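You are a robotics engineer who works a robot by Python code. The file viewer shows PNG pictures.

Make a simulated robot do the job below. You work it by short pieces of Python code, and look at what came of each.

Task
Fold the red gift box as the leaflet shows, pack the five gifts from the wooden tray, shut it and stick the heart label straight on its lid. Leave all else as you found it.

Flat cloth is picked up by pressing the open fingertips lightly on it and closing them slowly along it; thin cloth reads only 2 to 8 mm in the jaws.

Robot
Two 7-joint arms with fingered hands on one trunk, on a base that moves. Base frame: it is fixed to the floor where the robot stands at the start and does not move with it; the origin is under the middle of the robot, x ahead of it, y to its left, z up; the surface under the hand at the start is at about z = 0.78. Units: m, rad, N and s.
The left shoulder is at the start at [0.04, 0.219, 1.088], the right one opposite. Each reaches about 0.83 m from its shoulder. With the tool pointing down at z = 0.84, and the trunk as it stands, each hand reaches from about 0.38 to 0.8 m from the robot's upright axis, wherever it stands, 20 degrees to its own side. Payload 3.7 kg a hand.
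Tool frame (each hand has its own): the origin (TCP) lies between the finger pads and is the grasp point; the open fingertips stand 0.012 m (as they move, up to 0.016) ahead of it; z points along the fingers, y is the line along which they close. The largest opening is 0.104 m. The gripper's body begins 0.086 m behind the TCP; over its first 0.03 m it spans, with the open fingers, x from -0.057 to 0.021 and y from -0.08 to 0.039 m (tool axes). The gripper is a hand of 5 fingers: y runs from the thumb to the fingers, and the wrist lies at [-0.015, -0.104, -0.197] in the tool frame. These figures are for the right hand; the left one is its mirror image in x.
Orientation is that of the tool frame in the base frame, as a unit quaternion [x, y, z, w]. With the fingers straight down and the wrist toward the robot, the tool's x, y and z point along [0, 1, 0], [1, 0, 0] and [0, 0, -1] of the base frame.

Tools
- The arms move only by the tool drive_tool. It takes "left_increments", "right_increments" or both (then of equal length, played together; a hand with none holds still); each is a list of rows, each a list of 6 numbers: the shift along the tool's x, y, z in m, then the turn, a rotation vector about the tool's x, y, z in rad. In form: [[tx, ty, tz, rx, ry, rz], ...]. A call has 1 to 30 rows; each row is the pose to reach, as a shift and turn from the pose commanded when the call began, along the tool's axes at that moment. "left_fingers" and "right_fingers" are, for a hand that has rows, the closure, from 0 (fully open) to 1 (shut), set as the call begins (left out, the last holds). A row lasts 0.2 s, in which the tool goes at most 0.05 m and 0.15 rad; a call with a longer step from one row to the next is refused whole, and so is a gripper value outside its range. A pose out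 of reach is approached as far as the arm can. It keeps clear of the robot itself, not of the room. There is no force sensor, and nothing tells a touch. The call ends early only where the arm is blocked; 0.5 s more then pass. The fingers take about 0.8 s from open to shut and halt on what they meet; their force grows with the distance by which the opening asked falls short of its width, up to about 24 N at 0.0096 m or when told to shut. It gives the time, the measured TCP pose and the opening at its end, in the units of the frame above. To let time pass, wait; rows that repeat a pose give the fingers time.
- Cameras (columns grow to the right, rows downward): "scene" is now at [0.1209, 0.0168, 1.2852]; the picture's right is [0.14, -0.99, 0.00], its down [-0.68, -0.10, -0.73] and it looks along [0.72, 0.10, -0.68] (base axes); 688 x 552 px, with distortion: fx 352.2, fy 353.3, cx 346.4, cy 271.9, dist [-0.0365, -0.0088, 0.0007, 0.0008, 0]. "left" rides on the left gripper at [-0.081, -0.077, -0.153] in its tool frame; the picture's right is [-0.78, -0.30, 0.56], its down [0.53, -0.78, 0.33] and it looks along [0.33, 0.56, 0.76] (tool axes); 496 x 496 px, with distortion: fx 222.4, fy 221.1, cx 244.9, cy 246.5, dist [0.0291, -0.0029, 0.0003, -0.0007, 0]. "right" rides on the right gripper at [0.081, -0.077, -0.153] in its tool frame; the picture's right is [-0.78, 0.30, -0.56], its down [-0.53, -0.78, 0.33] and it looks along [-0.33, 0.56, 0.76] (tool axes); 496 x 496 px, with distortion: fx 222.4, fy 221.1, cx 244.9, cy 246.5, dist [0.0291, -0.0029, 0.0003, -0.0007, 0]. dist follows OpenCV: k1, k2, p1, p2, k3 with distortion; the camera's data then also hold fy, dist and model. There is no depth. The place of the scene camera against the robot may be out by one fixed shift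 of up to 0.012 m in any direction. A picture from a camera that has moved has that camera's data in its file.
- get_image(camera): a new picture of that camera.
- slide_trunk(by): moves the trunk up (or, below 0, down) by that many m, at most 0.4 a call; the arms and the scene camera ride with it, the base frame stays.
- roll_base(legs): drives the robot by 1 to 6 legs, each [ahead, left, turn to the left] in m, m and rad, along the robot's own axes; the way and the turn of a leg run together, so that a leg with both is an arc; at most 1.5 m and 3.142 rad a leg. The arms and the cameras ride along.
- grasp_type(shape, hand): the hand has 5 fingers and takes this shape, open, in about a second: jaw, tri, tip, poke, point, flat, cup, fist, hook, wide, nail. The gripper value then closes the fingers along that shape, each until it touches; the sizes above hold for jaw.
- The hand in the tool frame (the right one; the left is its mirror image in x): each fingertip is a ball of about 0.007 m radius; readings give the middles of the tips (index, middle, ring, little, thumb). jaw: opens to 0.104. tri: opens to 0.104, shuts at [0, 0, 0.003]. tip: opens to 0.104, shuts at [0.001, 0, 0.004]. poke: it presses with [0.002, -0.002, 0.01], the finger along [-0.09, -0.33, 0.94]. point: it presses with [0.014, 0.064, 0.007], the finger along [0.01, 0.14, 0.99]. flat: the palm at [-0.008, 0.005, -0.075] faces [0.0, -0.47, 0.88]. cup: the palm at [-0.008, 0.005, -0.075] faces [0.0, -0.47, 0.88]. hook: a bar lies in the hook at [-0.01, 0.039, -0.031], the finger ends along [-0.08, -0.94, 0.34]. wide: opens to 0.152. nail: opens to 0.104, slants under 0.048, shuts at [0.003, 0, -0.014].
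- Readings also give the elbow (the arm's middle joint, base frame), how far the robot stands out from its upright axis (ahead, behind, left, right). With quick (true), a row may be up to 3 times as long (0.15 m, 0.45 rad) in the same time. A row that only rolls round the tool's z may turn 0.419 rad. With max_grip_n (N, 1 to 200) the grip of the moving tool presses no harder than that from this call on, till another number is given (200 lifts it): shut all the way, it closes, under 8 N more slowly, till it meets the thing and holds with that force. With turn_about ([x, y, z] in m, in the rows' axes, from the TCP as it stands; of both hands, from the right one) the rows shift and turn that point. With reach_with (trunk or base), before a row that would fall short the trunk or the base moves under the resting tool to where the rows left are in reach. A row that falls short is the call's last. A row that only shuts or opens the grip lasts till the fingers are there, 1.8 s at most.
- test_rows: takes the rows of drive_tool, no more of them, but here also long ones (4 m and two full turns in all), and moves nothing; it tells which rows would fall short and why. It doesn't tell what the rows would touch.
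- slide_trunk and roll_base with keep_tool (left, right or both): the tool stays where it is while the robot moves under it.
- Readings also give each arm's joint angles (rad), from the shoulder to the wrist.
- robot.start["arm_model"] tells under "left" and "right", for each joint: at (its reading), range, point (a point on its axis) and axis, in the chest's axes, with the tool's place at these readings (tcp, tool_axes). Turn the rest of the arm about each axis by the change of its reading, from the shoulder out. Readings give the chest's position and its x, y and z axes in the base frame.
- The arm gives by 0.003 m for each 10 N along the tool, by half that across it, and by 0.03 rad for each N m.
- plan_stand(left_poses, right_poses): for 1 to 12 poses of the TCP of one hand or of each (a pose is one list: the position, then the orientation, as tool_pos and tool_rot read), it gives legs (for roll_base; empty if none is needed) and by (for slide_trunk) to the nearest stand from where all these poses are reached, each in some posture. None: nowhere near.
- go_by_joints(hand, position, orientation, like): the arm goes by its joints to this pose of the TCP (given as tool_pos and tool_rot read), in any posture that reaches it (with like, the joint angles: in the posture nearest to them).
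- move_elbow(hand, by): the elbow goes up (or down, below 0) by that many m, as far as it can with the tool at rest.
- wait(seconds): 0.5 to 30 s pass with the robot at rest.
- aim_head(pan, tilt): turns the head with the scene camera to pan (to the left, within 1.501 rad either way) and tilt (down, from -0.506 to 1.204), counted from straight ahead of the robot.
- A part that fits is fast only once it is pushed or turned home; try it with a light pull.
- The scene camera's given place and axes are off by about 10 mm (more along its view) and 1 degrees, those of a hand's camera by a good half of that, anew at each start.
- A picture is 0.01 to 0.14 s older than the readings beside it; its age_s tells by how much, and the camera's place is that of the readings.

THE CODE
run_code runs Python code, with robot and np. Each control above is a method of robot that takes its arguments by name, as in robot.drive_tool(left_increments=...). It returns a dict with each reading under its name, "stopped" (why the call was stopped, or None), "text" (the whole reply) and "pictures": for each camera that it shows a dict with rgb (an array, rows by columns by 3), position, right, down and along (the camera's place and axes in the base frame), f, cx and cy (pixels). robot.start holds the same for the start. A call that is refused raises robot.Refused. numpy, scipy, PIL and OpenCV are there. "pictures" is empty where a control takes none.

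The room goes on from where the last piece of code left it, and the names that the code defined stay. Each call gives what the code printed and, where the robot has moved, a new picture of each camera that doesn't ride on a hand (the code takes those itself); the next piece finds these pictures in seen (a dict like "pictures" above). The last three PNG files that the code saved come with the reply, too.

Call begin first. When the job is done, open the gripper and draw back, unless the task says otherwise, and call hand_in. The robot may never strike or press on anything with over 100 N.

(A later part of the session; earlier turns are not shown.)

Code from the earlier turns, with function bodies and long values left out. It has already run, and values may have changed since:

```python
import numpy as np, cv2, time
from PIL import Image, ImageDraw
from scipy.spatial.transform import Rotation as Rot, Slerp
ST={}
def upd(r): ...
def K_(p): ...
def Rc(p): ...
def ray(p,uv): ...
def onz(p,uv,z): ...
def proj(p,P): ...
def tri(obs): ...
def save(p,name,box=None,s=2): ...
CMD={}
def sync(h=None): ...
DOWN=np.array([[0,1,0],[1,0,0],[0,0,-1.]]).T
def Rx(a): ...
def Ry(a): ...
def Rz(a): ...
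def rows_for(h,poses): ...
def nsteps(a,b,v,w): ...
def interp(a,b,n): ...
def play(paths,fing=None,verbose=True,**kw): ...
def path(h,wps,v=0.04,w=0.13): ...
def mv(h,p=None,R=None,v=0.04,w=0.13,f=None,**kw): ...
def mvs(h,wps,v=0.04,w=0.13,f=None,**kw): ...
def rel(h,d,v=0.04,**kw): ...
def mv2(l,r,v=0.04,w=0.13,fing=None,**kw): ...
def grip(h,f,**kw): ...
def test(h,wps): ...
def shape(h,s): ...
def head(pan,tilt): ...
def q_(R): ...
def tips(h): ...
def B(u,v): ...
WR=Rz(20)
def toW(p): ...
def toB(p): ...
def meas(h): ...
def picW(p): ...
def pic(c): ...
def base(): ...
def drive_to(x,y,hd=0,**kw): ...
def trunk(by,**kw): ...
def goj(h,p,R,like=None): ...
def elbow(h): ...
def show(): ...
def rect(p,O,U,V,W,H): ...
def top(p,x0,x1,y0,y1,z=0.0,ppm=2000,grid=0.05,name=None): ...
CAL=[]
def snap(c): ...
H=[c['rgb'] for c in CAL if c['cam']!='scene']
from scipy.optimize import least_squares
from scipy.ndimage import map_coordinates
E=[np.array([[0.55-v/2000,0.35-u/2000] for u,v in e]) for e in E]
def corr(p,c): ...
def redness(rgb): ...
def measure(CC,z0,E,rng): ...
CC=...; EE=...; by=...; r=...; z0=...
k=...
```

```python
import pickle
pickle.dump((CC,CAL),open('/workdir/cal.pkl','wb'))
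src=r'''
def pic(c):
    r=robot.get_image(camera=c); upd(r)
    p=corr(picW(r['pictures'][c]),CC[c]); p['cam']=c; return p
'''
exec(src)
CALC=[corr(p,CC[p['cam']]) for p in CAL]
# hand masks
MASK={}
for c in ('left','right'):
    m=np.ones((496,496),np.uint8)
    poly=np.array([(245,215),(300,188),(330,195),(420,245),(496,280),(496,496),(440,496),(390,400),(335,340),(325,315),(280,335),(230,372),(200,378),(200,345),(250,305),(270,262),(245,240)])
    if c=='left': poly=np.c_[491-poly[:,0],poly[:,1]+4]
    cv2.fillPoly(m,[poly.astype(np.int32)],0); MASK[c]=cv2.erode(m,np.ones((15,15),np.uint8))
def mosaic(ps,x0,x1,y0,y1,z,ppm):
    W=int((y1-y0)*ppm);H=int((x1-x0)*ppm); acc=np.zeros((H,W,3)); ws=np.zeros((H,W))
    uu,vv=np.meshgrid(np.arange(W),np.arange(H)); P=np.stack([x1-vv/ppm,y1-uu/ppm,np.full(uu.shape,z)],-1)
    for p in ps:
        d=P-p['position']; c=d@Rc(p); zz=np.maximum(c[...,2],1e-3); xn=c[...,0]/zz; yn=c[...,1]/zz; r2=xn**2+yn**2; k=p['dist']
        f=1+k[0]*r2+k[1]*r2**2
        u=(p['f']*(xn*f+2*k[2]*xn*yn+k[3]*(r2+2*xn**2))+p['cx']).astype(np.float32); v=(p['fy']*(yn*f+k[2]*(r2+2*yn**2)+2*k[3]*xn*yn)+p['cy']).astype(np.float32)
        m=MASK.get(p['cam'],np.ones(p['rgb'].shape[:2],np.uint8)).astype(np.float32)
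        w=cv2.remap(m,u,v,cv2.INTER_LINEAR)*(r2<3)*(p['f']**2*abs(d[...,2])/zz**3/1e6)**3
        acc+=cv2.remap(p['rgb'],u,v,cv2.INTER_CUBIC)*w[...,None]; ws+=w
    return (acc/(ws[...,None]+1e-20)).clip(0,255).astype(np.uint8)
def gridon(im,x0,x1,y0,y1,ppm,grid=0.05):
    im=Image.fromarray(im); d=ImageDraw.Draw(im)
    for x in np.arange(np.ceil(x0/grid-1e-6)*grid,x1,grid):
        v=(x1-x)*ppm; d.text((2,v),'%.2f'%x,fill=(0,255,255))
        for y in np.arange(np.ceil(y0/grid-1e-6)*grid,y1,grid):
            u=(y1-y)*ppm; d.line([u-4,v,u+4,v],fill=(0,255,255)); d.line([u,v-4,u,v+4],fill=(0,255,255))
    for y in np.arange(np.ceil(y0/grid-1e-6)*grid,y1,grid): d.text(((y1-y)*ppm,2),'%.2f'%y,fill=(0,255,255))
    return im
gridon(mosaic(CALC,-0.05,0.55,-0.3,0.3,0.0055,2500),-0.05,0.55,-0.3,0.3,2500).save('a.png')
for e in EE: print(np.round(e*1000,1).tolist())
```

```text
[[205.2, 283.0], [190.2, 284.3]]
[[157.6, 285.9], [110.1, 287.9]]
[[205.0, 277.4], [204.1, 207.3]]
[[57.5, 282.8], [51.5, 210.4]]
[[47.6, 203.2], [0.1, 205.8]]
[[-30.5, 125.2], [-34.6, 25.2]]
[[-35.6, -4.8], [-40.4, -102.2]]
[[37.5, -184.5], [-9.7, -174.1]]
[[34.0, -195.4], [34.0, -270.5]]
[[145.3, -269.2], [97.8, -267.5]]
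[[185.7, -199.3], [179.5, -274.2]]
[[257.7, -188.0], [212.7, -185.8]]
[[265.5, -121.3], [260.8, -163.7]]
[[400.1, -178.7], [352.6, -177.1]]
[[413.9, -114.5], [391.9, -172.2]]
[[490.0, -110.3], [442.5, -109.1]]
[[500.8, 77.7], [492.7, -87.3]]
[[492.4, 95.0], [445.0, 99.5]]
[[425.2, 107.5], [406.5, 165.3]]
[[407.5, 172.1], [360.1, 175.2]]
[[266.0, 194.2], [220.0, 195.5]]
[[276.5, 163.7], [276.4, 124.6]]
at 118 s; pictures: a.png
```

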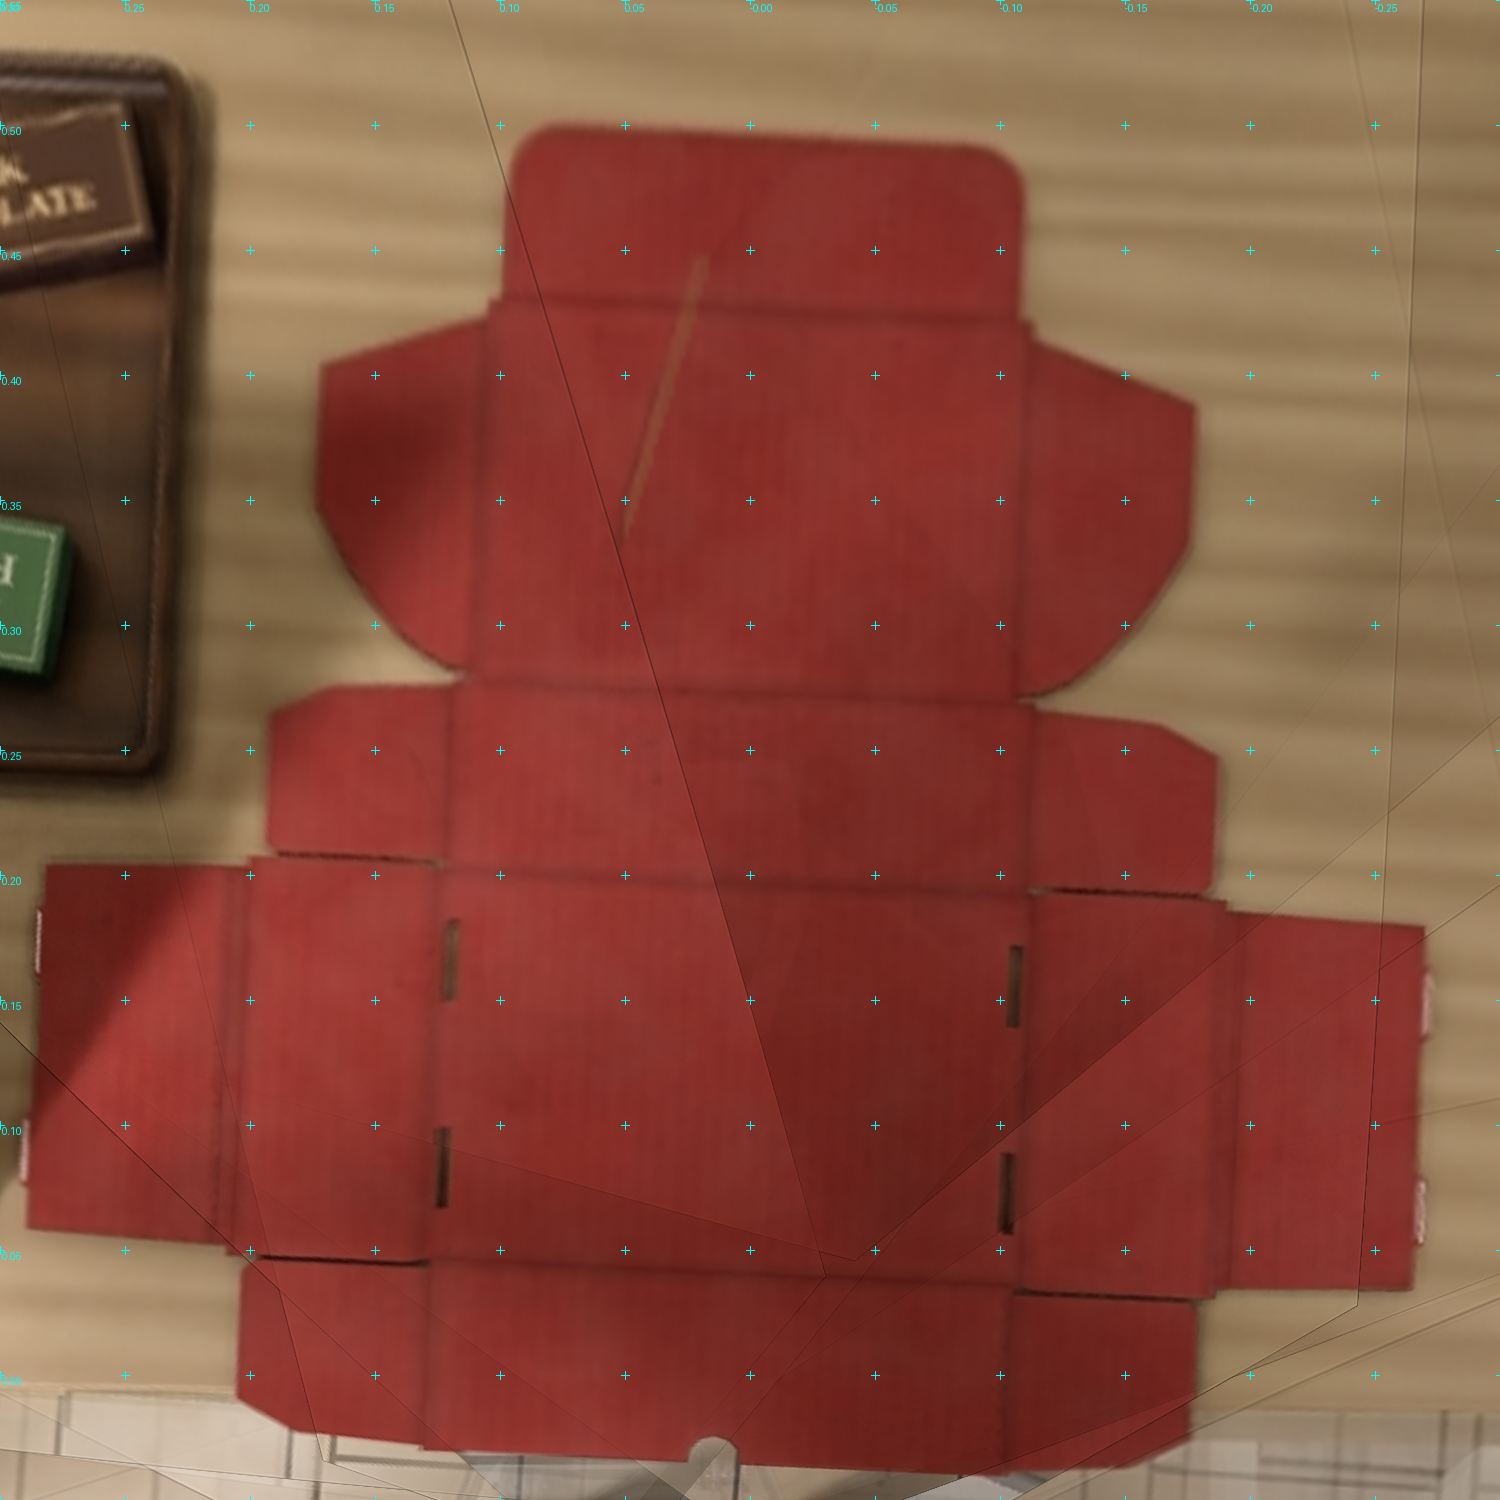

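```python
RL=Rz(-45)@DOWN
mv('left',[0.12,0.008,0.10],RL); show()
mv('left',[0.12,0.008,0.026],RL,v=0.02); show()
log=[]
for z in np.arange(0.022,0.009,-0.0015):
    mv('left',[0.12,0.008,z],RL,verbose=False)
    p=meas('left')[0]; t=tips('left'); print('%.4f'%z,p,'dz %.1f'%((p[2]-z)*1000),np.round(t[:,2]*1000,1),ST['left_fingertips'][1],ST['left_fingertips'][4])
    log.append(p[2]-z)
    if log[-1]-log[0]>0.002: break
```

```text
left at [0.1223 0.006  0.099 ] err mm [ 2.3 -2.  -1. ] rot err deg [ 0.1 -0.1 -0.1] w 0.1036
left [0.1223 0.006  0.099 ] J [1.121, 0.49, -1.438, 1.665, 0.89, -0.927, 0.466] elb [-0.0771  0.3492  0.3209] jaw 0.1036
right [ 0.0009 -0.355   0.3482] J [1.833, 1.623, -1.433, 2.168, 1.644, -1.278, 0.232] elb [-0.3349 -0.5397  0.4477] jaw 0.1013
base [-0.3783 -0.0005 -0.1757] chest [-0.3763 -0.0022  0.443 ]
left at [0.1242 0.0088 0.0247] err mm [ 4.2  0.8 -1.3] rot err deg [ 0.1  0.  -0.1] w 0.1036
left [0.1242 0.0088 0.0247] J [0.995, 0.449, -1.47, 1.515, 0.801, -0.785, 0.426] elb [-0.0906  0.3403  0.2825] jaw 0.1036
right [ 0.0009 -0.3547  0.3483] J [1.834, 1.623, -1.433, 2.168, 1.644, -1.278, 0.232] elb [-0.3349 -0.5397  0.4477] jaw 0.1013
base [-0.3783 -0.0005 -0.1757] chest [-0.3762 -0.0022  0.443 ]
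0.0220 [0.1231 0.0079 0.0222] dz 0.2 [18.9 17.6 22.3 41.8 20.2] [0.0113, 0.0588, 0.0046] [0.0001, -0.0588, 0.002]
0.0205 [0.1205 0.0071 0.0195] dz -1.0 [16.2 14.9 19.6 39.1 17.5] [0.0113, 0.0588, 0.0046] [0.0001, -0.0588, 0.002]
0.0190 [0.1214 0.0073 0.019 ] dz 0.0 [15.7 14.4 19.1 38.6 17. ] [0.0113, 0.0588, 0.0046] [0.0001, -0.0588, 0.002]
0.0175 [0.1205 0.0067 0.0167] dz -0.8 [13.4 12.1 16.8 36.3 14.7] [0.0113, 0.0588, 0.0046] [0.0001, -0.0588, 0.002]
0.0160 [0.1213 0.0072 0.0147] dz -1.3 [11.4 10.1 14.8 34.3 12.7] [0.0113, 0.0588, 0.0046] [0.0001, -0.0588, 0.002]
0.0145 [0.1216 0.0084 0.0146] dz 0.1 [11.3 10.  14.7 34.2 12.6] [0.0113, 0.0588, 0.0046] [0.0001, -0.0588, 0.002]
0.0130 [0.1215 0.0081 0.0141] dz 1.1 [11.   9.8 14.5 34.  11.9] [0.0113, 0.0588, 0.0046] [0.0001, -0.0588, 0.002]
0.0115 [0.1211 0.0064 0.0123] dz 0.8 [ 9.3  8.  12.8 32.3 10. ] [0.0113, 0.0588, 0.0046] [0.0001, -0.0588, 0.002]
0.0100 [0.1217 0.0066 0.0128] dz 2.8 [10.2  9.  13.7 33.3 10.1] [0.0113, 0.0588, 0.0046] [0.0001, -0.0588, 0.002]
at 126 s; pictures: scene
```

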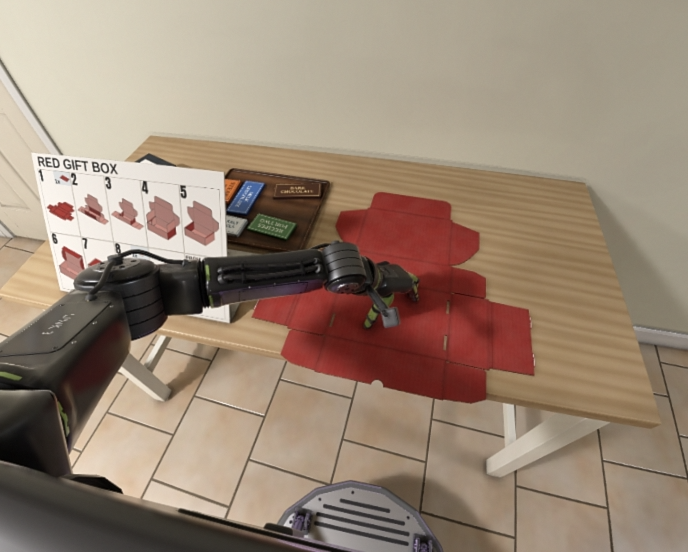

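```python
print(test('left',[([0.12,-0.10,0.009],RL),([0.12,-0.19,0.009],Rz(2.5)@RL)]))
mv('left',[0.12,0.008,0.009],RL)
mv('left',[0.12,-0.10,0.009],Rz(2.5)@RL,v=0.012)
head(-0.1,0.95)
s=pic('scene'); top(s,-0.08,0.55,-0.55,0.35,0.004,ppm=1400,name='a.png'); show()
```

```text
every row is in reach
left fingertips at the last pose, as now bent (base frame): [[0.722, -0.414, 0.785], [0.73, -0.399, 0.784], [0.737, -0.383, 0.788], [0.74, -0.368, 0.807], [0.616, -0.364, 0.786]]
left at [0.1221 0.0061 0.013 ] err mm [ 2.1 -1.9  4. ] rot err deg [-0.5 -1.  -0. ] w 0.1038
left at [ 0.1244 -0.1     0.0131] err mm [4.4 0.  4.1] rot err deg [-0.7 -1.1  0.3] w 0.1039
left [ 0.124  -0.1003  0.0131] J [0.958, 0.133, -1.459, 1.283, 0.625, -0.831, 0.581] elb [-0.0794  0.2406  0.2614] jaw 0.0972
right [-0.0013 -0.3532  0.3499] J [1.833, 1.62, -1.435, 2.164, 1.644, -1.278, 0.232] elb [-0.334  -0.5374  0.4451] jaw 0.1013
base [-0.3783 -0.0005 -0.1757] chest [-0.3778 -0.0005  0.4424]
at 130 s; pictures: scene, a.png
```

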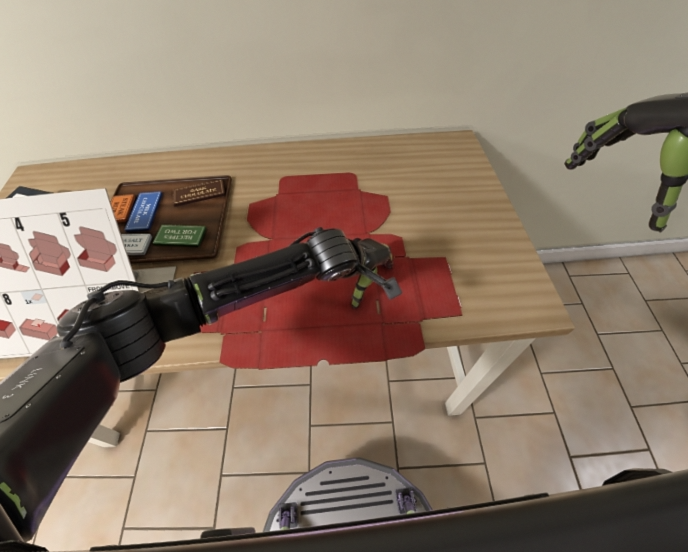

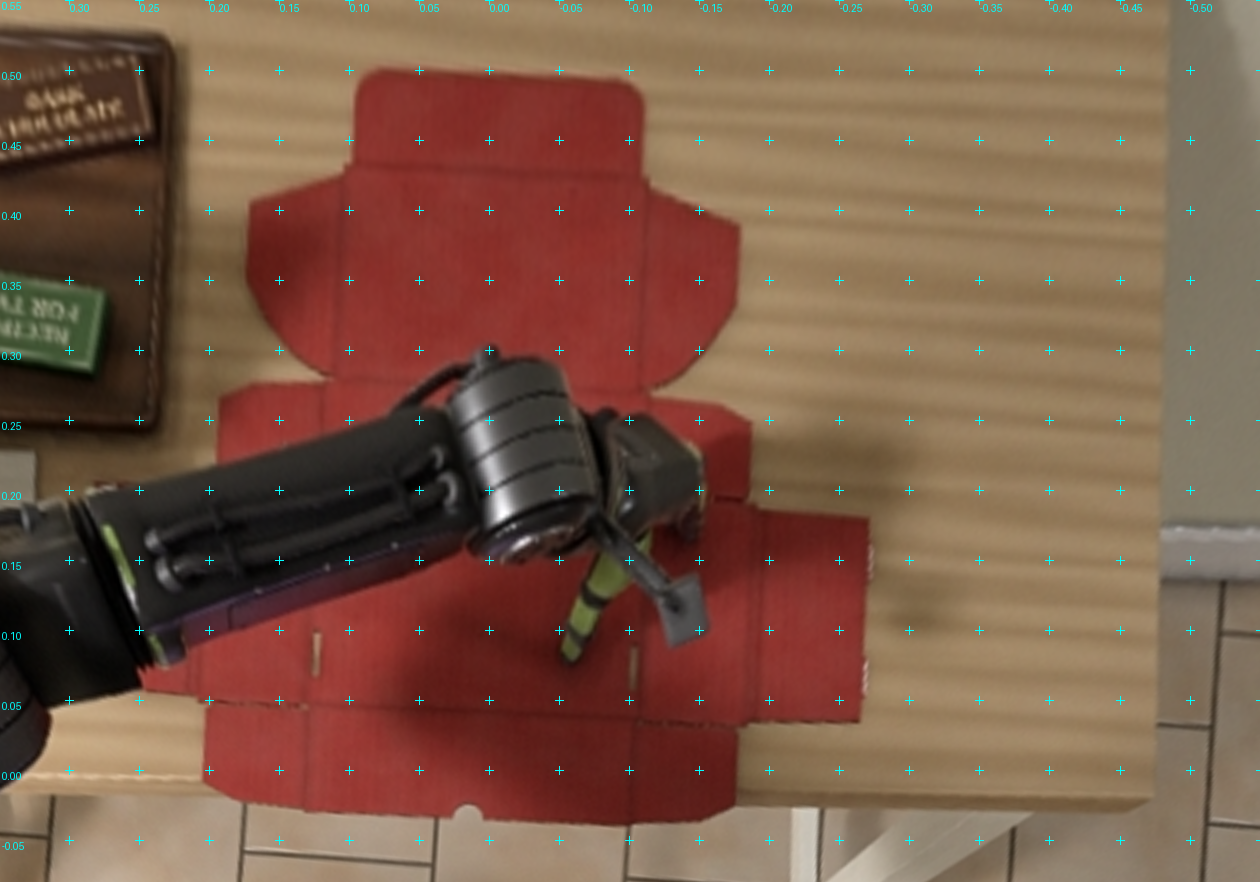

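```python
src=r'''
BOX={'x':0.1195,'y':0.008,'yaw':-2.5,'z':0.002}
ANG={k:0. for k in ['F','FL','FR','B','BL','BR','lid','tuck','DL','DR','L','L2','L3','R','R2','R3']}
def child(fr,o,u,ang):
    # fr=(origin,ex,ey,n); hinge through o (2d), outward direction u (2d); child's ex = outward, ey = n x ex
    O,ex,ey,n=fr; o3=O+o[0]*ex+o[1]*ey; u3=u[0]*ex+u[1]*ey; h=np.cross(n,u3); a=np.radians(ang)
    return (o3,u3*np.cos(a)+n*np.sin(a),h,n*np.cos(a)-u3*np.sin(a))
def frames(B=None,A=None):
    B=B or BOX; A={**ANG,**(A or {})}
    R=Rz(B['yaw'])@Ry(B.get('pitch',0))@Rx(B.get('roll',0)); F={'base':(np.array([B['x'],B['y'],B['z']]),R[:,0],R[:,1],R[:,2])}
    F['F']=child(F['base'],(-0.0785,0),(-1,0),A['F']); F['B']=child(F['base'],(0.0785,0),(1,0),A['B'])
    F['FL']=child(F['F'],(0,-0.116),(0,-1),A['FL']); F['FR']=child(F['F'],(0,0.116),(0,1),A['FR'])
    F['BL']=child(F['B'],(0,0.116),(0,1),A['BL']); F['BR']=child(F['B'],(0,-0.116),(0,-1),A['BR'])
    F['lid']=child(F['B'],(0.075,0),(1,0),A['lid']); F['tuck']=child(F['lid'],(0.153,0),(1,0),A['tuck'])
    F['DL']=child(F['lid'],(0,0.109),(0,1),A['DL']); F['DR']=child(F['lid'],(0,-0.109),(0,-1),A['DR'])
    for k,s in (('L',1),('R',-1)):
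        F[k]=child(F['base'],(0,s*0.1185),(0,s),A[k]); F[k+'2']=child(F[k],(0.0755,0),(1,0),A[k+'2']); F[k+'3']=child(F[k+'2'],(0.009,0),(1,0),A[k+'3'])
    return F
def rc(l,w): return [(0,-w),(l,-w),(l,w),(0,w)]
EAR=[(0,0.003),(0.074,0.003),(0.074,0.060),(0.052,0.072),(0,0.073)]
DUST=[(0,0.003),(0.015,0.007),(0.03,0.017),(0.05,0.04),(0.066,0.066),(0.066,0.123),(0,0.146)]
def fl(P): return [(a,-b) for a,b in P]
POLY={'base':[(-0.0785,-0.1185),(0.0785,-0.1185),(0.0785,0.1185),(-0.0785,0.1185)],'F':rc(0.0745,0.116),'B':rc(0.075,0.116),'lid':rc(0.153,0.109),
 'tuck':[(0,-0.104),(0.055,-0.104),(0.066,-0.099),(0.07,-0.088),(0.07,0.088),(0.066,0.099),(0.055,0.104),(0,0.104)],
 'FL':EAR,'FR':fl(EAR),'BL':fl(EAR),'BR':EAR,'DL':fl(DUST),'DR':DUST,'L':rc(0.0755,0.079),'R':rc(0.0755,0.079),'L2':rc(0.009,0.0755),'R2':rc(0.009,0.0755),
 'L3':[(0,-0.0755),(0.075,-0.0725),(0.075,0.0725),(0,0.0755)],'R3':[(0,-0.0755),(0.075,-0.0725),(0.075,0.0725),(0,0.0755)]}
def pp(k,a,b,c=0,B=None,A=None):
    O,ex,ey,n=frames(B,A)[k]; return O+a*ex+b*ey+c*n
def overlay(p,box=None,s=2,B=None,A=None,keys=None,name=None,pts=None,ticks=True,gamma=1.0):
    h,w=p['rgb'].shape[:2]; box=box or (0,0,w,h)
    rgb=p['rgb'] if gamma==1 else (255*(p['rgb']/255.)**gamma).astype(np.uint8)
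    im=Image.fromarray(rgb).crop(box); im=im.resize((int(im.width*s),int(im.height*s)),Image.LANCZOS); d=ImageDraw.Draw(im)
    F=frames(B,A); T=lambda uv:(uv-np.array(box[:2])+0.5)*s
    for k in (POLY if keys is None else keys):
        O,ex,ey,n=F[k]; P=[O+a*ex+b*ey for a,b in POLY[k]]
        for i in range(len(P)):
            a,b=P[i],P[(i+1)%len(P)]; m=max(2,int(np.linalg.norm(b-a)/0.006)); Q=np.linspace(a,b,m)
            c=(Q-p['position'])@Rc(p); Q=Q[(c[:,2]>0.02)&(np.hypot(c[:,0],c[:,1])<1.8*c[:,2])]
            if len(Q)<2: continue
            for u in T(proj(p,Q)): d.ellipse([u[0]-.8,u[1]-.8,u[0]+.8,u[1]+.8],fill=(0,255,255))
    if pts is not None:
        for u in T(proj(p,pts).reshape(-1,2)): d.ellipse([u[0]-2,u[1]-2,u[0]+2,u[1]+2],fill=(255,255,0))
    if name: im.save(name)
    return im
def side(ims,name):
    W=sum(i.width for i in ims); H=max(i.height for i in ims); o=Image.new('RGB',(W,H)); x=0
    for i in ims: o.paste(i,(x,0)); x+=i.width
    o.save(name)
def fitbox(obs,free,apply=True):
    # obs: (picture, panel, a, b, (u,v))
    def mk(x):
        B=dict(BOX);A=dict(ANG)
        for k,v in zip(free,x): (B if k in ('x','y','z','yaw','pitch','roll') else A)[k]=float(v)
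        return B,A
    def res(x):
        B,A=mk(x); return np.concatenate([proj(p,pp(k,a,b,0,B,A))-np.array(uv) for p,k,a,b,uv in obs])
    x0=[BOX.get(k,0.) if k in ('x','y','z','yaw','pitch','roll') else ANG[k] for k in free]
    s=least_squares(res,x0,x_scale=[0.001 if k in 'xyz' else 1 for k in free]); B,A=mk(s.x)
    print({k:round(float(v),4) for k,v in zip(free,s.x)},'res px',np.round(s.fun,1))
    if apply: BOX.update(B);ANG.update(A)
def tipto(R,tip,P): return np.array(P,float)-R@np.array(tip,float)
'''
open('/workdir/h4.py','w').write(src); exec(src)
rel('left',[0,0,0.02])
RL=Rz(-70)@DOWN
mv('left',[0.145,0.04,0.03],RL); mv('left',[0.145,0.04,0.009],RL,v=0.01)
shape('right','flat')
s=pic('scene'); l=pic('left')
side([overlay(s,(150,150,500,400),2.5),overlay(l,None,1.5)],'a.png'); show()
```

```text
left at [ 0.1226 -0.1003  0.0274] err mm [ 2.6 -0.3 -1.6] rot err deg [ 0.1  0.2 -0.1] w 0.0991
left at [0.1464 0.0414 0.0278] err mm [ 1.4  1.4 -2.2] rot err deg [ 0.3 -0.1 -0.1] w 0.0991
left at [0.1484 0.0387 0.0126] err mm [ 3.4 -1.3  3.6] rot err deg [-0.9 -0.6  0.2] w 0.0985
left [0.1481 0.0389 0.0126] J [1.031, 0.436, -1.45, 1.216, 1.527, -0.714, -0.627] elb [-0.0841  0.334   0.2953] jaw 0.1035
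right [ 0.0003 -0.3531  0.3487] J [1.829, 1.623, -1.438, 2.166, 1.641, -1.271, 0.23] elb [-0.3354 -0.5344  0.4502] flat 0.096
base [-0.3783 -0.0005 -0.1757] chest [-0.3779 -0.0011  0.4456]
at 136 s; pictures: scene, a.png
```

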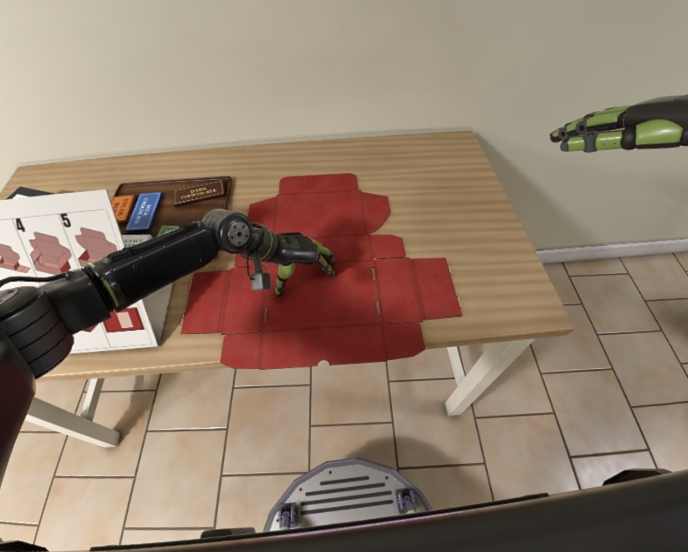

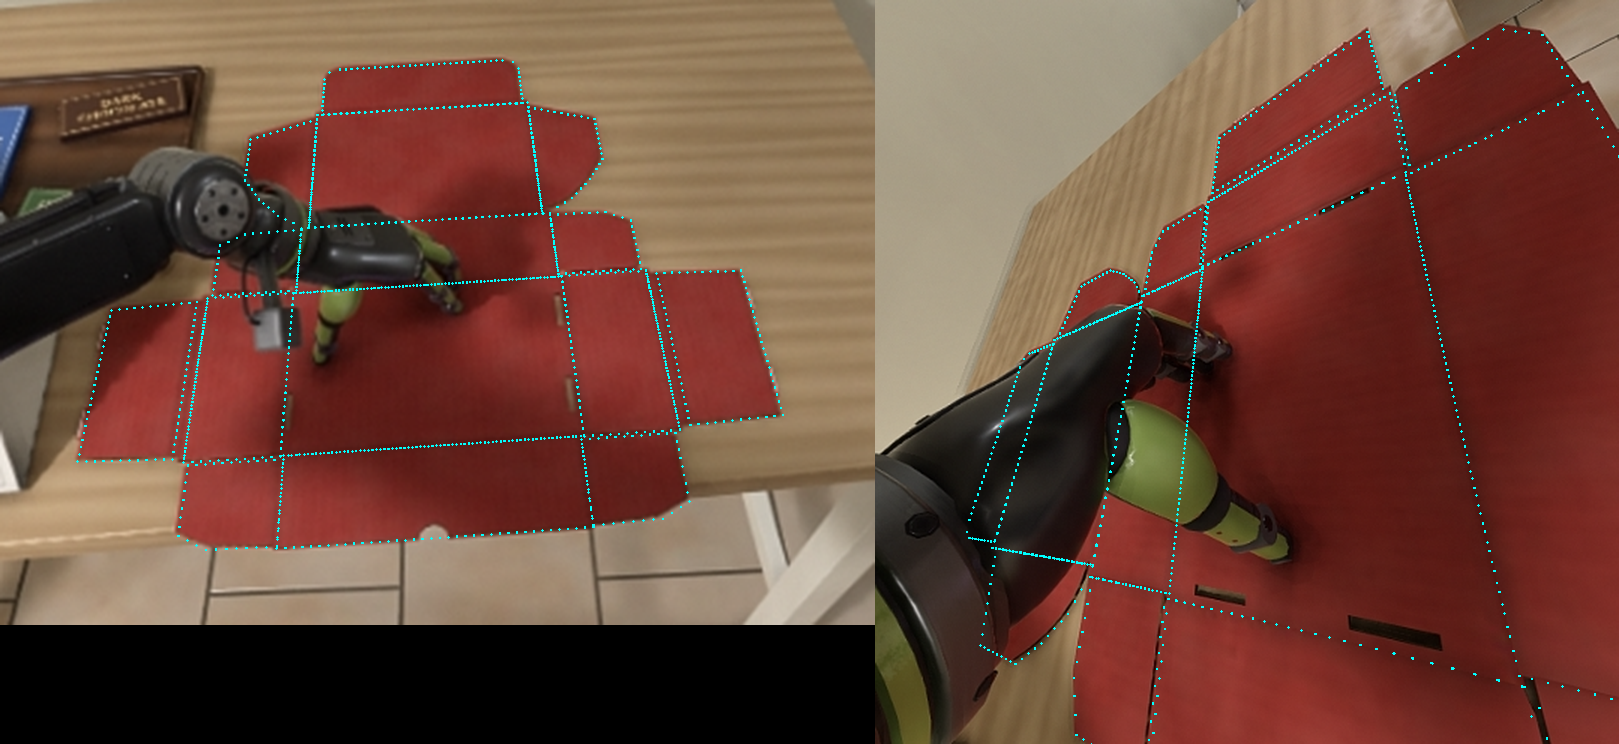

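```python
MT=np.array([-0.0104,0.1066,-0.0191])
RF=Rz(45)@Ry(-23)@DOWN
wps=[(tipto(RF,MT,[-0.03,-0.12,0.2]),RF),(tipto(RF,MT,[-0.07,-0.06,0.08]),RF),(tipto(RF,MT,[-0.07,-0.06,-0.02]),RF),(tipto(RF,MT,[-0.025,-0.04,-0.02]),RF),(tipto(RF,MT,[0.07,-0.04,0.05]),RF)]
t=test('right',wps); print(t)
if t.startswith('every'):
    mvs('right',wps[:3]); print(tips('right')); show()
    r=pic('right'); overlay(r,None,2,name='a.png')
```

```text
right hand would fall short: row 1, 2, 3 (row 1: joint 4 at its end (1 is at the shoulder); short by 0.146 m and 0.297 rad; another posture of the arm reaches the last pose; with reach_with the robot looks for a place from which the rows are in reach)
right fingertips at the last pose, as now bent (base frame): [[0.546, -0.268, 0.824], [0.57, -0.268, 0.822], [0.585, -0.285, 0.825], [0.594, -0.315, 0.826], [0.494, -0.294, 0.833]]
at 136 s; pictures: scene
```

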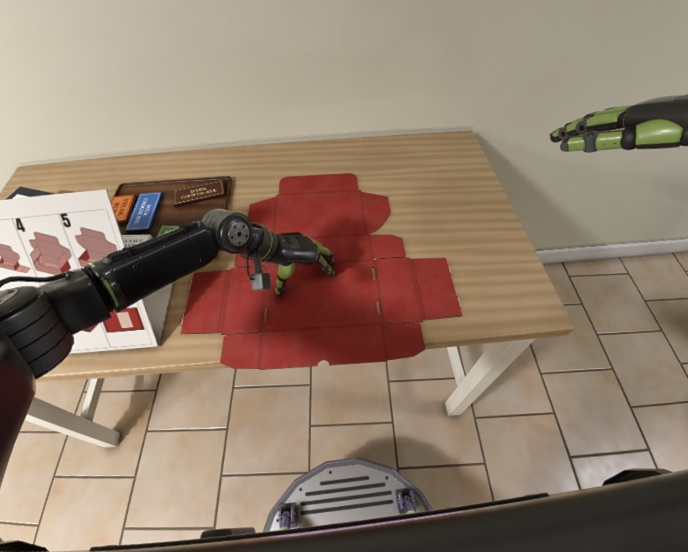

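```python
src=r'''
AM=robot.start['arm_model']
def chest():
    return toW(ST['chest position']), WR.T@np.array(ST['chest axes']).T
def fk(h,q,ch=None):
    m=AM[h]; R=np.eye(3); t=np.zeros(3); pts=[];axs=[]
    for i in range(7):
        a=np.array(m['axis'][i]); a=a/np.linalg.norm(a); p=np.array(m['point'][i]); pts.append(R@p+t); axs.append(R@a)
        Ri=cv2.Rodrigues(a*(q[i]-m['at'][i]))[0]; t=R@(p-Ri@p)+t; R=R@Ri
    c,C=ch or chest(); T=Rot.from_matrix(np.array(m['tool_axes']).T).as_matrix()
    return C@(R@np.array(m['tcp'])+t)+c, C@R@T, np.array(pts)@C.T+c, np.array(axs)@C.T
def ik(h,P,R,q0,ch=None,it=60):
    q=np.array(q0,float); lo,hi=np.array(AM[h]['range']).T; ch=ch or chest()
    for _ in range(it):
        p,Rt,pts,axs=fk(h,q,ch); e=np.r_[P-p,0.3*cv2.Rodrigues(R@Rt.T)[0].ravel()]
        if np.linalg.norm(e)<3e-4: break
        J=np.vstack([np.cross(axs,p-pts).T,0.3*axs.T]); w=np.ones(7)
        for _ in range(3):
            Jw=J*w; dq=w*(Jw.T@np.linalg.solve(Jw@Jw.T+1e-4*np.eye(6),e))
            bad=((q<=lo+0.051)&(dq<0))|((q>=hi-0.051)&(dq>0))
            if not bad.any(): break
            w[bad]=0
        q=np.clip(q+dq*min(1,0.3/(abs(dq).max()+1e-9)),lo+0.05,hi-0.05)
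    return q,np.linalg.norm(e)
def postures(h,P,R,n=30,ch=None):
    lo,hi=np.array(AM[h]['range']).T; out=[]; rng=np.random.default_rng(0)
    for i in range(n):
        q,e=ik(h,np.array(P,float),R,lo+(hi-lo)*(0.15+0.7*rng.random(7)),ch)
        if e<1e-3: out.append((min((q-lo).min(),(hi-q).min()),q,fk(h,q,ch)[2][3]))
    out.sort(key=lambda o:-o[0]); return out
def hpt(h,v): return np.array(v,float)*([-1,1,1] if h=='left' else [1,1,1])
def sim(h,wps,ch=None):
    q=np.array(ST[h+'_joint angles']); lo,hi=np.array(AM[h]['range']).T; cur=CMD[h]
    for wp in wps:
        wp=(cur[0] if wp[0] is None else np.array(wp[0],float),cur[1] if wp[1] is None else wp[1]); em=0
        for p,R in interp(cur,wp,nsteps(cur,wp,0.04,0.13)): q,e=ik(h,p,R,q,ch); em=max(em,e)
        cur=wp; pts=fk(h,q,ch)[2]
        print('err %.3f'%em,'q',np.round(q,2),'elb',np.round(pts[3],2),'wr',np.round(pts[5],3),'cam',np.round(wp[0]+wp[1]@hpt(h,[0.081,-0.077,-0.153]),3))
'''
open('/workdir/h5.py','w').write(src); exec(src)
for h in ('left','right'): print(fk(h,ST[h+'_joint angles'])[0],meas(h)[0])
RF=Rz(55)@Ry(-23)@DOWN
wps=[([0.03,-0.3,0.15],Rz(45)@DOWN),(tipto(RF,MT,[-0.04,-0.12,0.06]),RF),(tipto(RF,MT,[-0.07,-0.08,0.04]),RF),(tipto(RF,MT,[-0.07,-0.06,-0.02]),RF),(tipto(RF,MT,[-0.025,-0.04,-0.02]),RF),(tipto(RF,MT,[0.07,-0.04,0.05]),RF)]
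sim('right',wps)
t=test('right',wps); print(t)
```

```text
[0.1475 0.0374 0.0143] [0.1481 0.0389 0.0126]
[-0.0001 -0.3555  0.3495] [ 0.0003 -0.3531  0.3487]
err 0.000 q [ 1.47  1.42 -1.8   2.02  1.56 -0.65 -0.25] elb [-0.27 -0.53  0.43] wr [-0.033 -0.384  0.347] cam [-0.082 -0.297  0.303]
err 0.000 q [-0.03  1.24 -0.99  2.02  0.56  0.11  0.08] elb [-0.33 -0.52  0.33] wr [-0.188 -0.339  0.142] cam [-0.242 -0.249  0.112]
err 0.000 q [-0.26  1.08 -0.82  2.04  0.53 -0.   -0.06] elb [-0.37 -0.49  0.28] wr [-0.218 -0.299  0.122] cam [-0.272 -0.209  0.092]
err 0.000 q [-0.14  0.93 -0.97  1.82  0.5   0.07 -0.09] elb [-0.36 -0.47  0.24] wr [-0.218 -0.279  0.062] cam [-0.272 -0.189  0.032]
err 0.000 q [ 0.04  0.87 -1.07  1.76  0.53  0.01 -0.04] elb [-0.32 -0.45  0.23] wr [-0.173 -0.259  0.062] cam [-0.227 -0.169  0.032]
err 0.000 q [ 0.49  0.93 -1.3   1.81  0.71 -0.09  0.08] elb [-0.24 -0.46  0.27] wr [-0.078 -0.259  0.132] cam [-0.132 -0.169  0.102]
every row is in reach
right fingertips at the last pose, as now bent (base frame): [[0.547, -0.272, 0.824], [0.571, -0.268, 0.822], [0.589, -0.282, 0.825], [0.603, -0.311, 0.826], [0.5, -0.306, 0.833]]
at 136 s; pictures: scene
```

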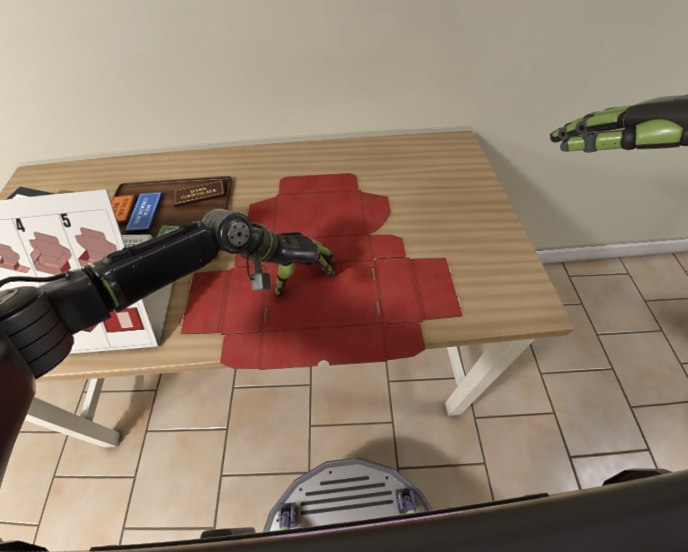

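```python
RT=np.array([-0.0328,0.097,-0.0244])
mvs('right',[([0.03,-0.3,0.15],Rz(45)@DOWN),(tipto(RF,MT,[-0.04,-0.12,0.06]),RF),(tipto(RF,MT,[-0.08,-0.08,0.04]),RF),(tipto(RF,MT,[-0.08,-0.04,-0.02]),RF)])
print(tips('right'))
mv('right',tipto(RF,RT,[-0.028,-0.05,-0.018]),RF,v=0.015); print(tips('right')); show()
s=pic('scene'); r=pic('right')
side([overlay(s,(150,200,500,450),2.5,pts=tips('right')),overlay(r,None,1.5,pts=tips('right'))],'a.png')
```

```text
right at [-0.1399 -0.1098 -0.0808] err mm [ 0.6 -1.5 -1.6] rot err deg [-0.1  0.2  0.1] w 0.096
[[-0.1053 -0.038  -0.0209]
 [-0.0802 -0.0428 -0.0261]
 [-0.0668 -0.0628 -0.0213]
 [-0.0647 -0.0957 -0.0243]
 [-0.1531 -0.0584 -0.0144]]
right at [-0.101  -0.0988 -0.0787] err mm [-0.4 -2.3 -0.3] rot err deg [-0.1  0.3  0. ] w 0.096
[[-0.0662 -0.0271 -0.0188]
 [-0.0411 -0.032  -0.0241]
 [-0.0277 -0.052  -0.0193]
 [-0.0256 -0.0849 -0.0224]
 [-0.114  -0.0475 -0.0122]]
left [0.1479 0.0371 0.0135] J [1.033, 0.433, -1.456, 1.213, 1.529, -0.709, -0.625] elb [-0.0818  0.3339  0.2952] jaw 0.1
right [-0.101  -0.0988 -0.0787] J [-0.042, 0.846, -1.004, 1.798, 0.675, -0.019, -0.241] elb [-0.3354 -0.4433  0.2233] flat 0.096
base [-0.3783 -0.0005 -0.1757] chest [-0.3775 -0.001   0.4453]
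at 142 s; pictures: scene, a.png
```

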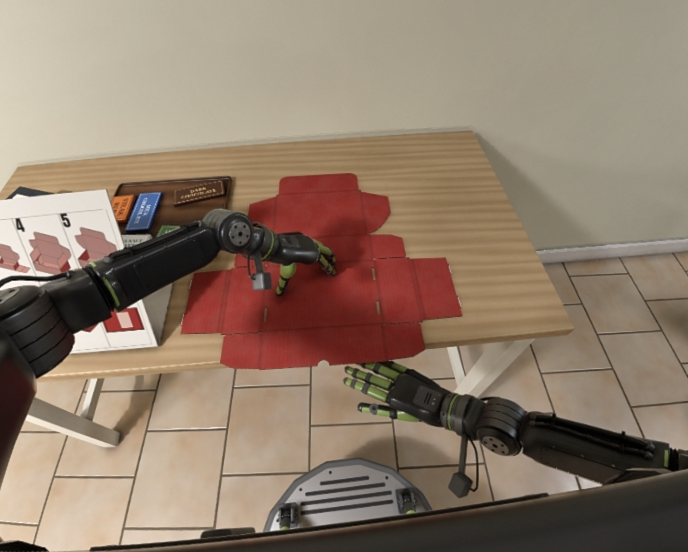

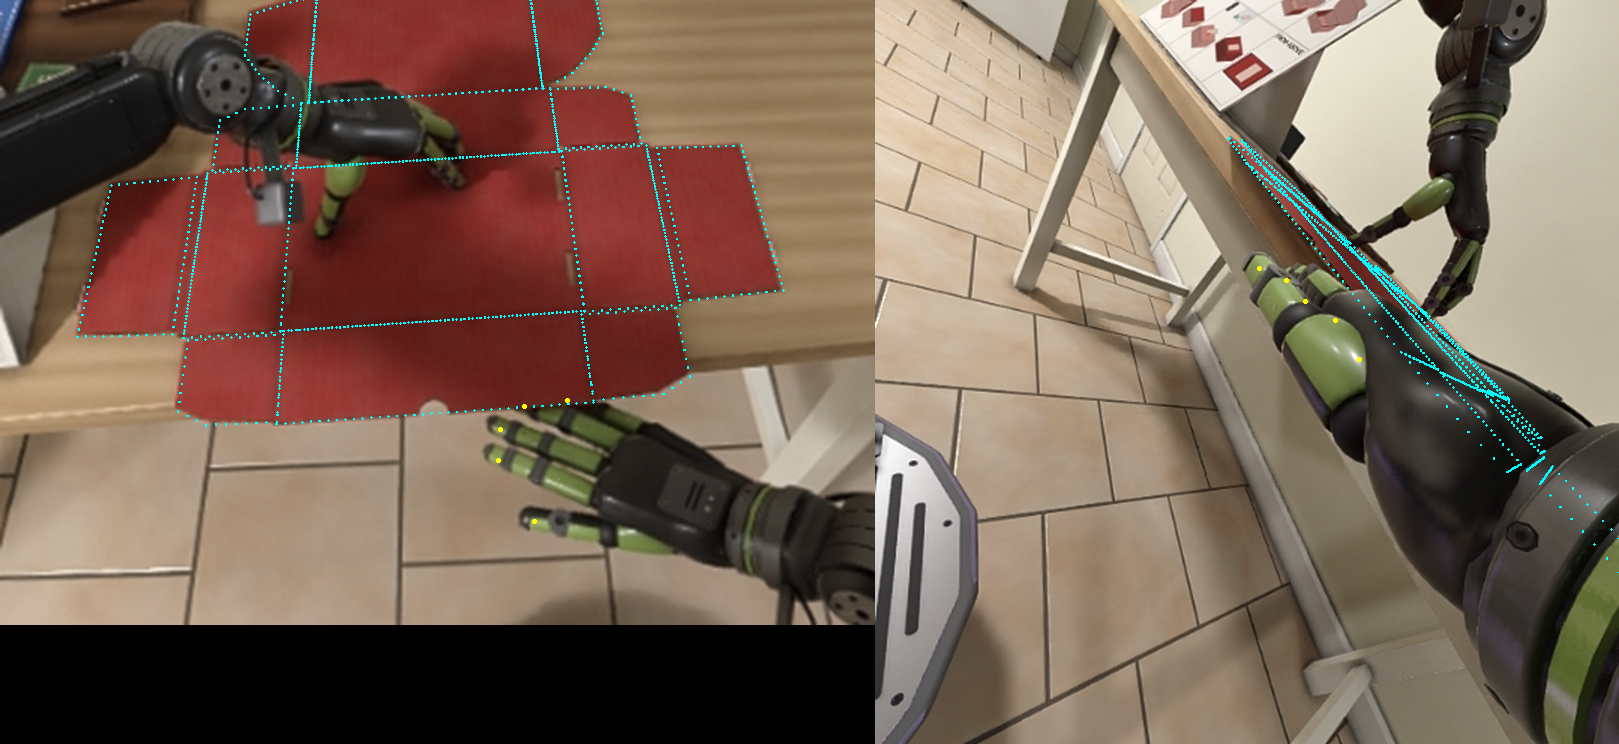

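```python
def arc(k,r,b,angs,R,tip,d=0.009,A=None):
    return [(tipto(R,tip,pp(k,r,b,-d,A={**(A or {}),k:a})),R) for a in angs]
w=[(tipto(RF,RT,[-0.026,-0.05,0.0]),RF)]+arc('F',0.06,0.055,[15,30,45],RF,RT)
mvs('right',w,v=0.012); s0=pic('scene')
mvs('right',arc('F',0.058,0.055,[60,75,90],RF,RT,d=0.011),v=0.012); s1=pic('scene'); print(tips('right'))
mvs('right',arc('F',0.06,0.055,[75,60,45,30],RF,RT,d=0.011),v=0.012); s2=pic('scene')
bx=(190,250,460,400)
side([overlay(s0,bx,2.4,A={'F':45},keys=['F','FL','FR']),overlay(s1,bx,2.4,A={'F':90},keys=['F','FL','FR']),overlay(s2,bx,2.4,A={'F':45},keys=['F','FL','FR'])],'a.png')
l=pic('left'); overlay(l,None,1.5,A={'F':45},keys=['F','FL','FR','base'],name='b.png')
```

```text
right at [-0.0847 -0.0908 -0.0267] err mm [-2.  -2.9 -4.4] rot err deg [-0.1  0.2  0.2] w 0.096
right at [-0.049  -0.092  -0.0046] err mm [-4.1 -2.4 -4.2] rot err deg [0.  0.5 0.3] w 0.096
[[-0.0144 -0.0202  0.0553]
 [ 0.0107 -0.025   0.0499]
 [ 0.0244 -0.045   0.0566]
 [ 0.0271 -0.0777  0.053 ]
 [-0.0621 -0.0408  0.062 ]]
right at [-0.0929 -0.0902 -0.0395] err mm [-1.6 -2.6 -1.6] rot err deg [0.  0.2 0.2] w 0.096
at 148 s; pictures: scene, a.png, b.png
```

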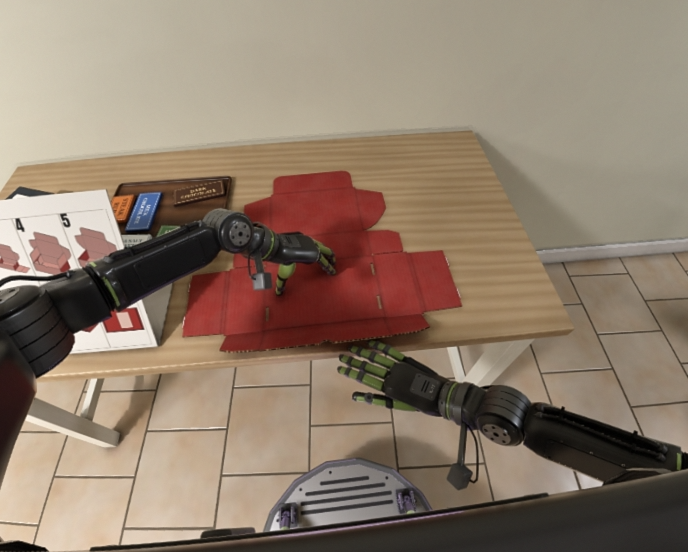

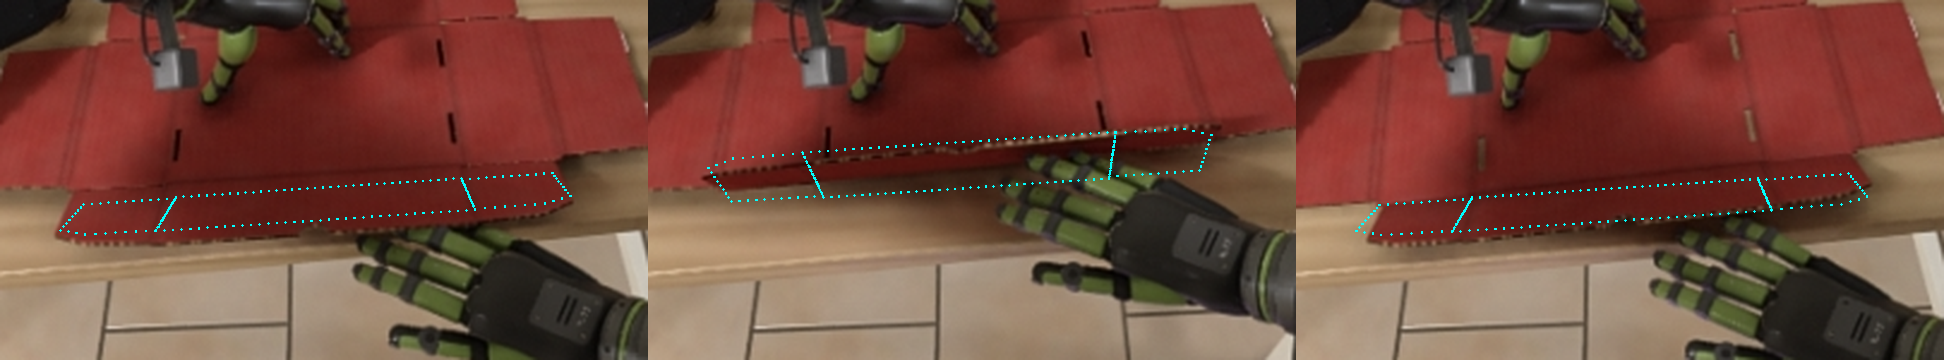

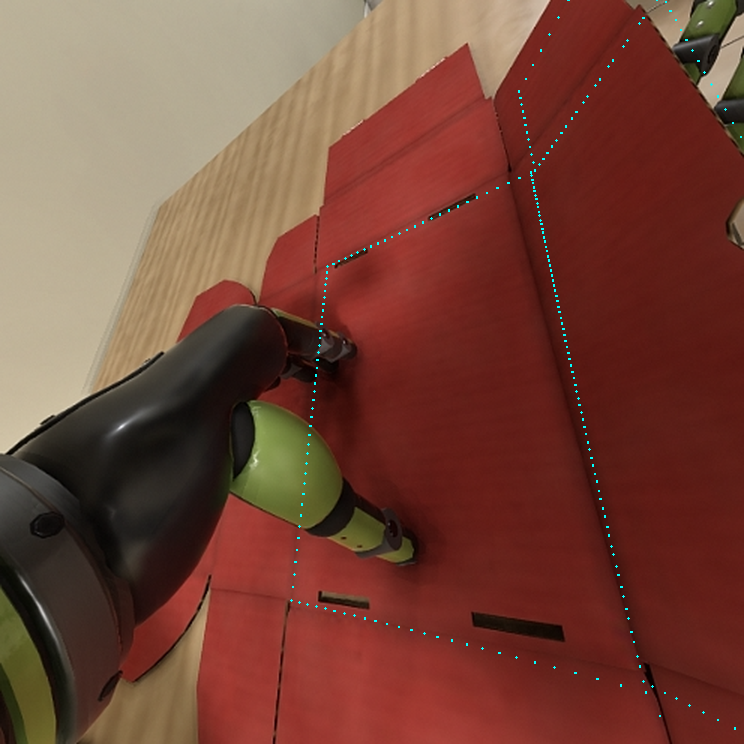

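```python
print(ST['left_fingertips'],tips('left'))
for sx in (s0,s1): pass
mv('right',tipto(RF,RT,[-0.06,-0.05,0.0]),RF,v=0.012)
s=pic('scene'); r=pic('right'); l=pic('left')
print(ST['left_fingertips'],tips('left'))
side([overlay(s,(170,160,480,400),3.2,A={'F':30}),overlay(r,(150,0,496,346),2.3,A={'F':30},keys=['F','FL','FR'])],'a.png')
save(s1,'b.png',(150,130,500,400),3)
```

```text
[[-0.0061, 0.0592, 0.0038], [0.0106, 0.0588, 0.0031], [0.0278, 0.0601, -0.0001], [0.0429, 0.0564, -0.0196], [-0.0002, -0.06, 0.0009]] [[ 0.1631 -0.0216  0.0101]
 [ 0.1786 -0.0155  0.0108]
 [ 0.1951 -0.0107  0.0141]
 [ 0.2078 -0.0017  0.0336]
 [ 0.1273  0.0923  0.0108]]
right at [-0.1336 -0.0987 -0.0612] err mm [-1.  -2.1 -0.8] rot err deg [-0.   0.1  0.1] w 0.096
[[-0.0061, 0.0592, 0.0038], [0.0106, 0.0588, 0.0031], [0.0278, 0.0601, -0.0001], [0.0429, 0.0564, -0.0196], [-0.0002, -0.06, 0.0009]] [[ 0.1627 -0.022   0.0105]
 [ 0.1783 -0.0158  0.0113]
 [ 0.1948 -0.011   0.0146]
 [ 0.2075 -0.002   0.0341]
 [ 0.127   0.092   0.0109]]
at 149 s; pictures: scene, a.png, b.png
```

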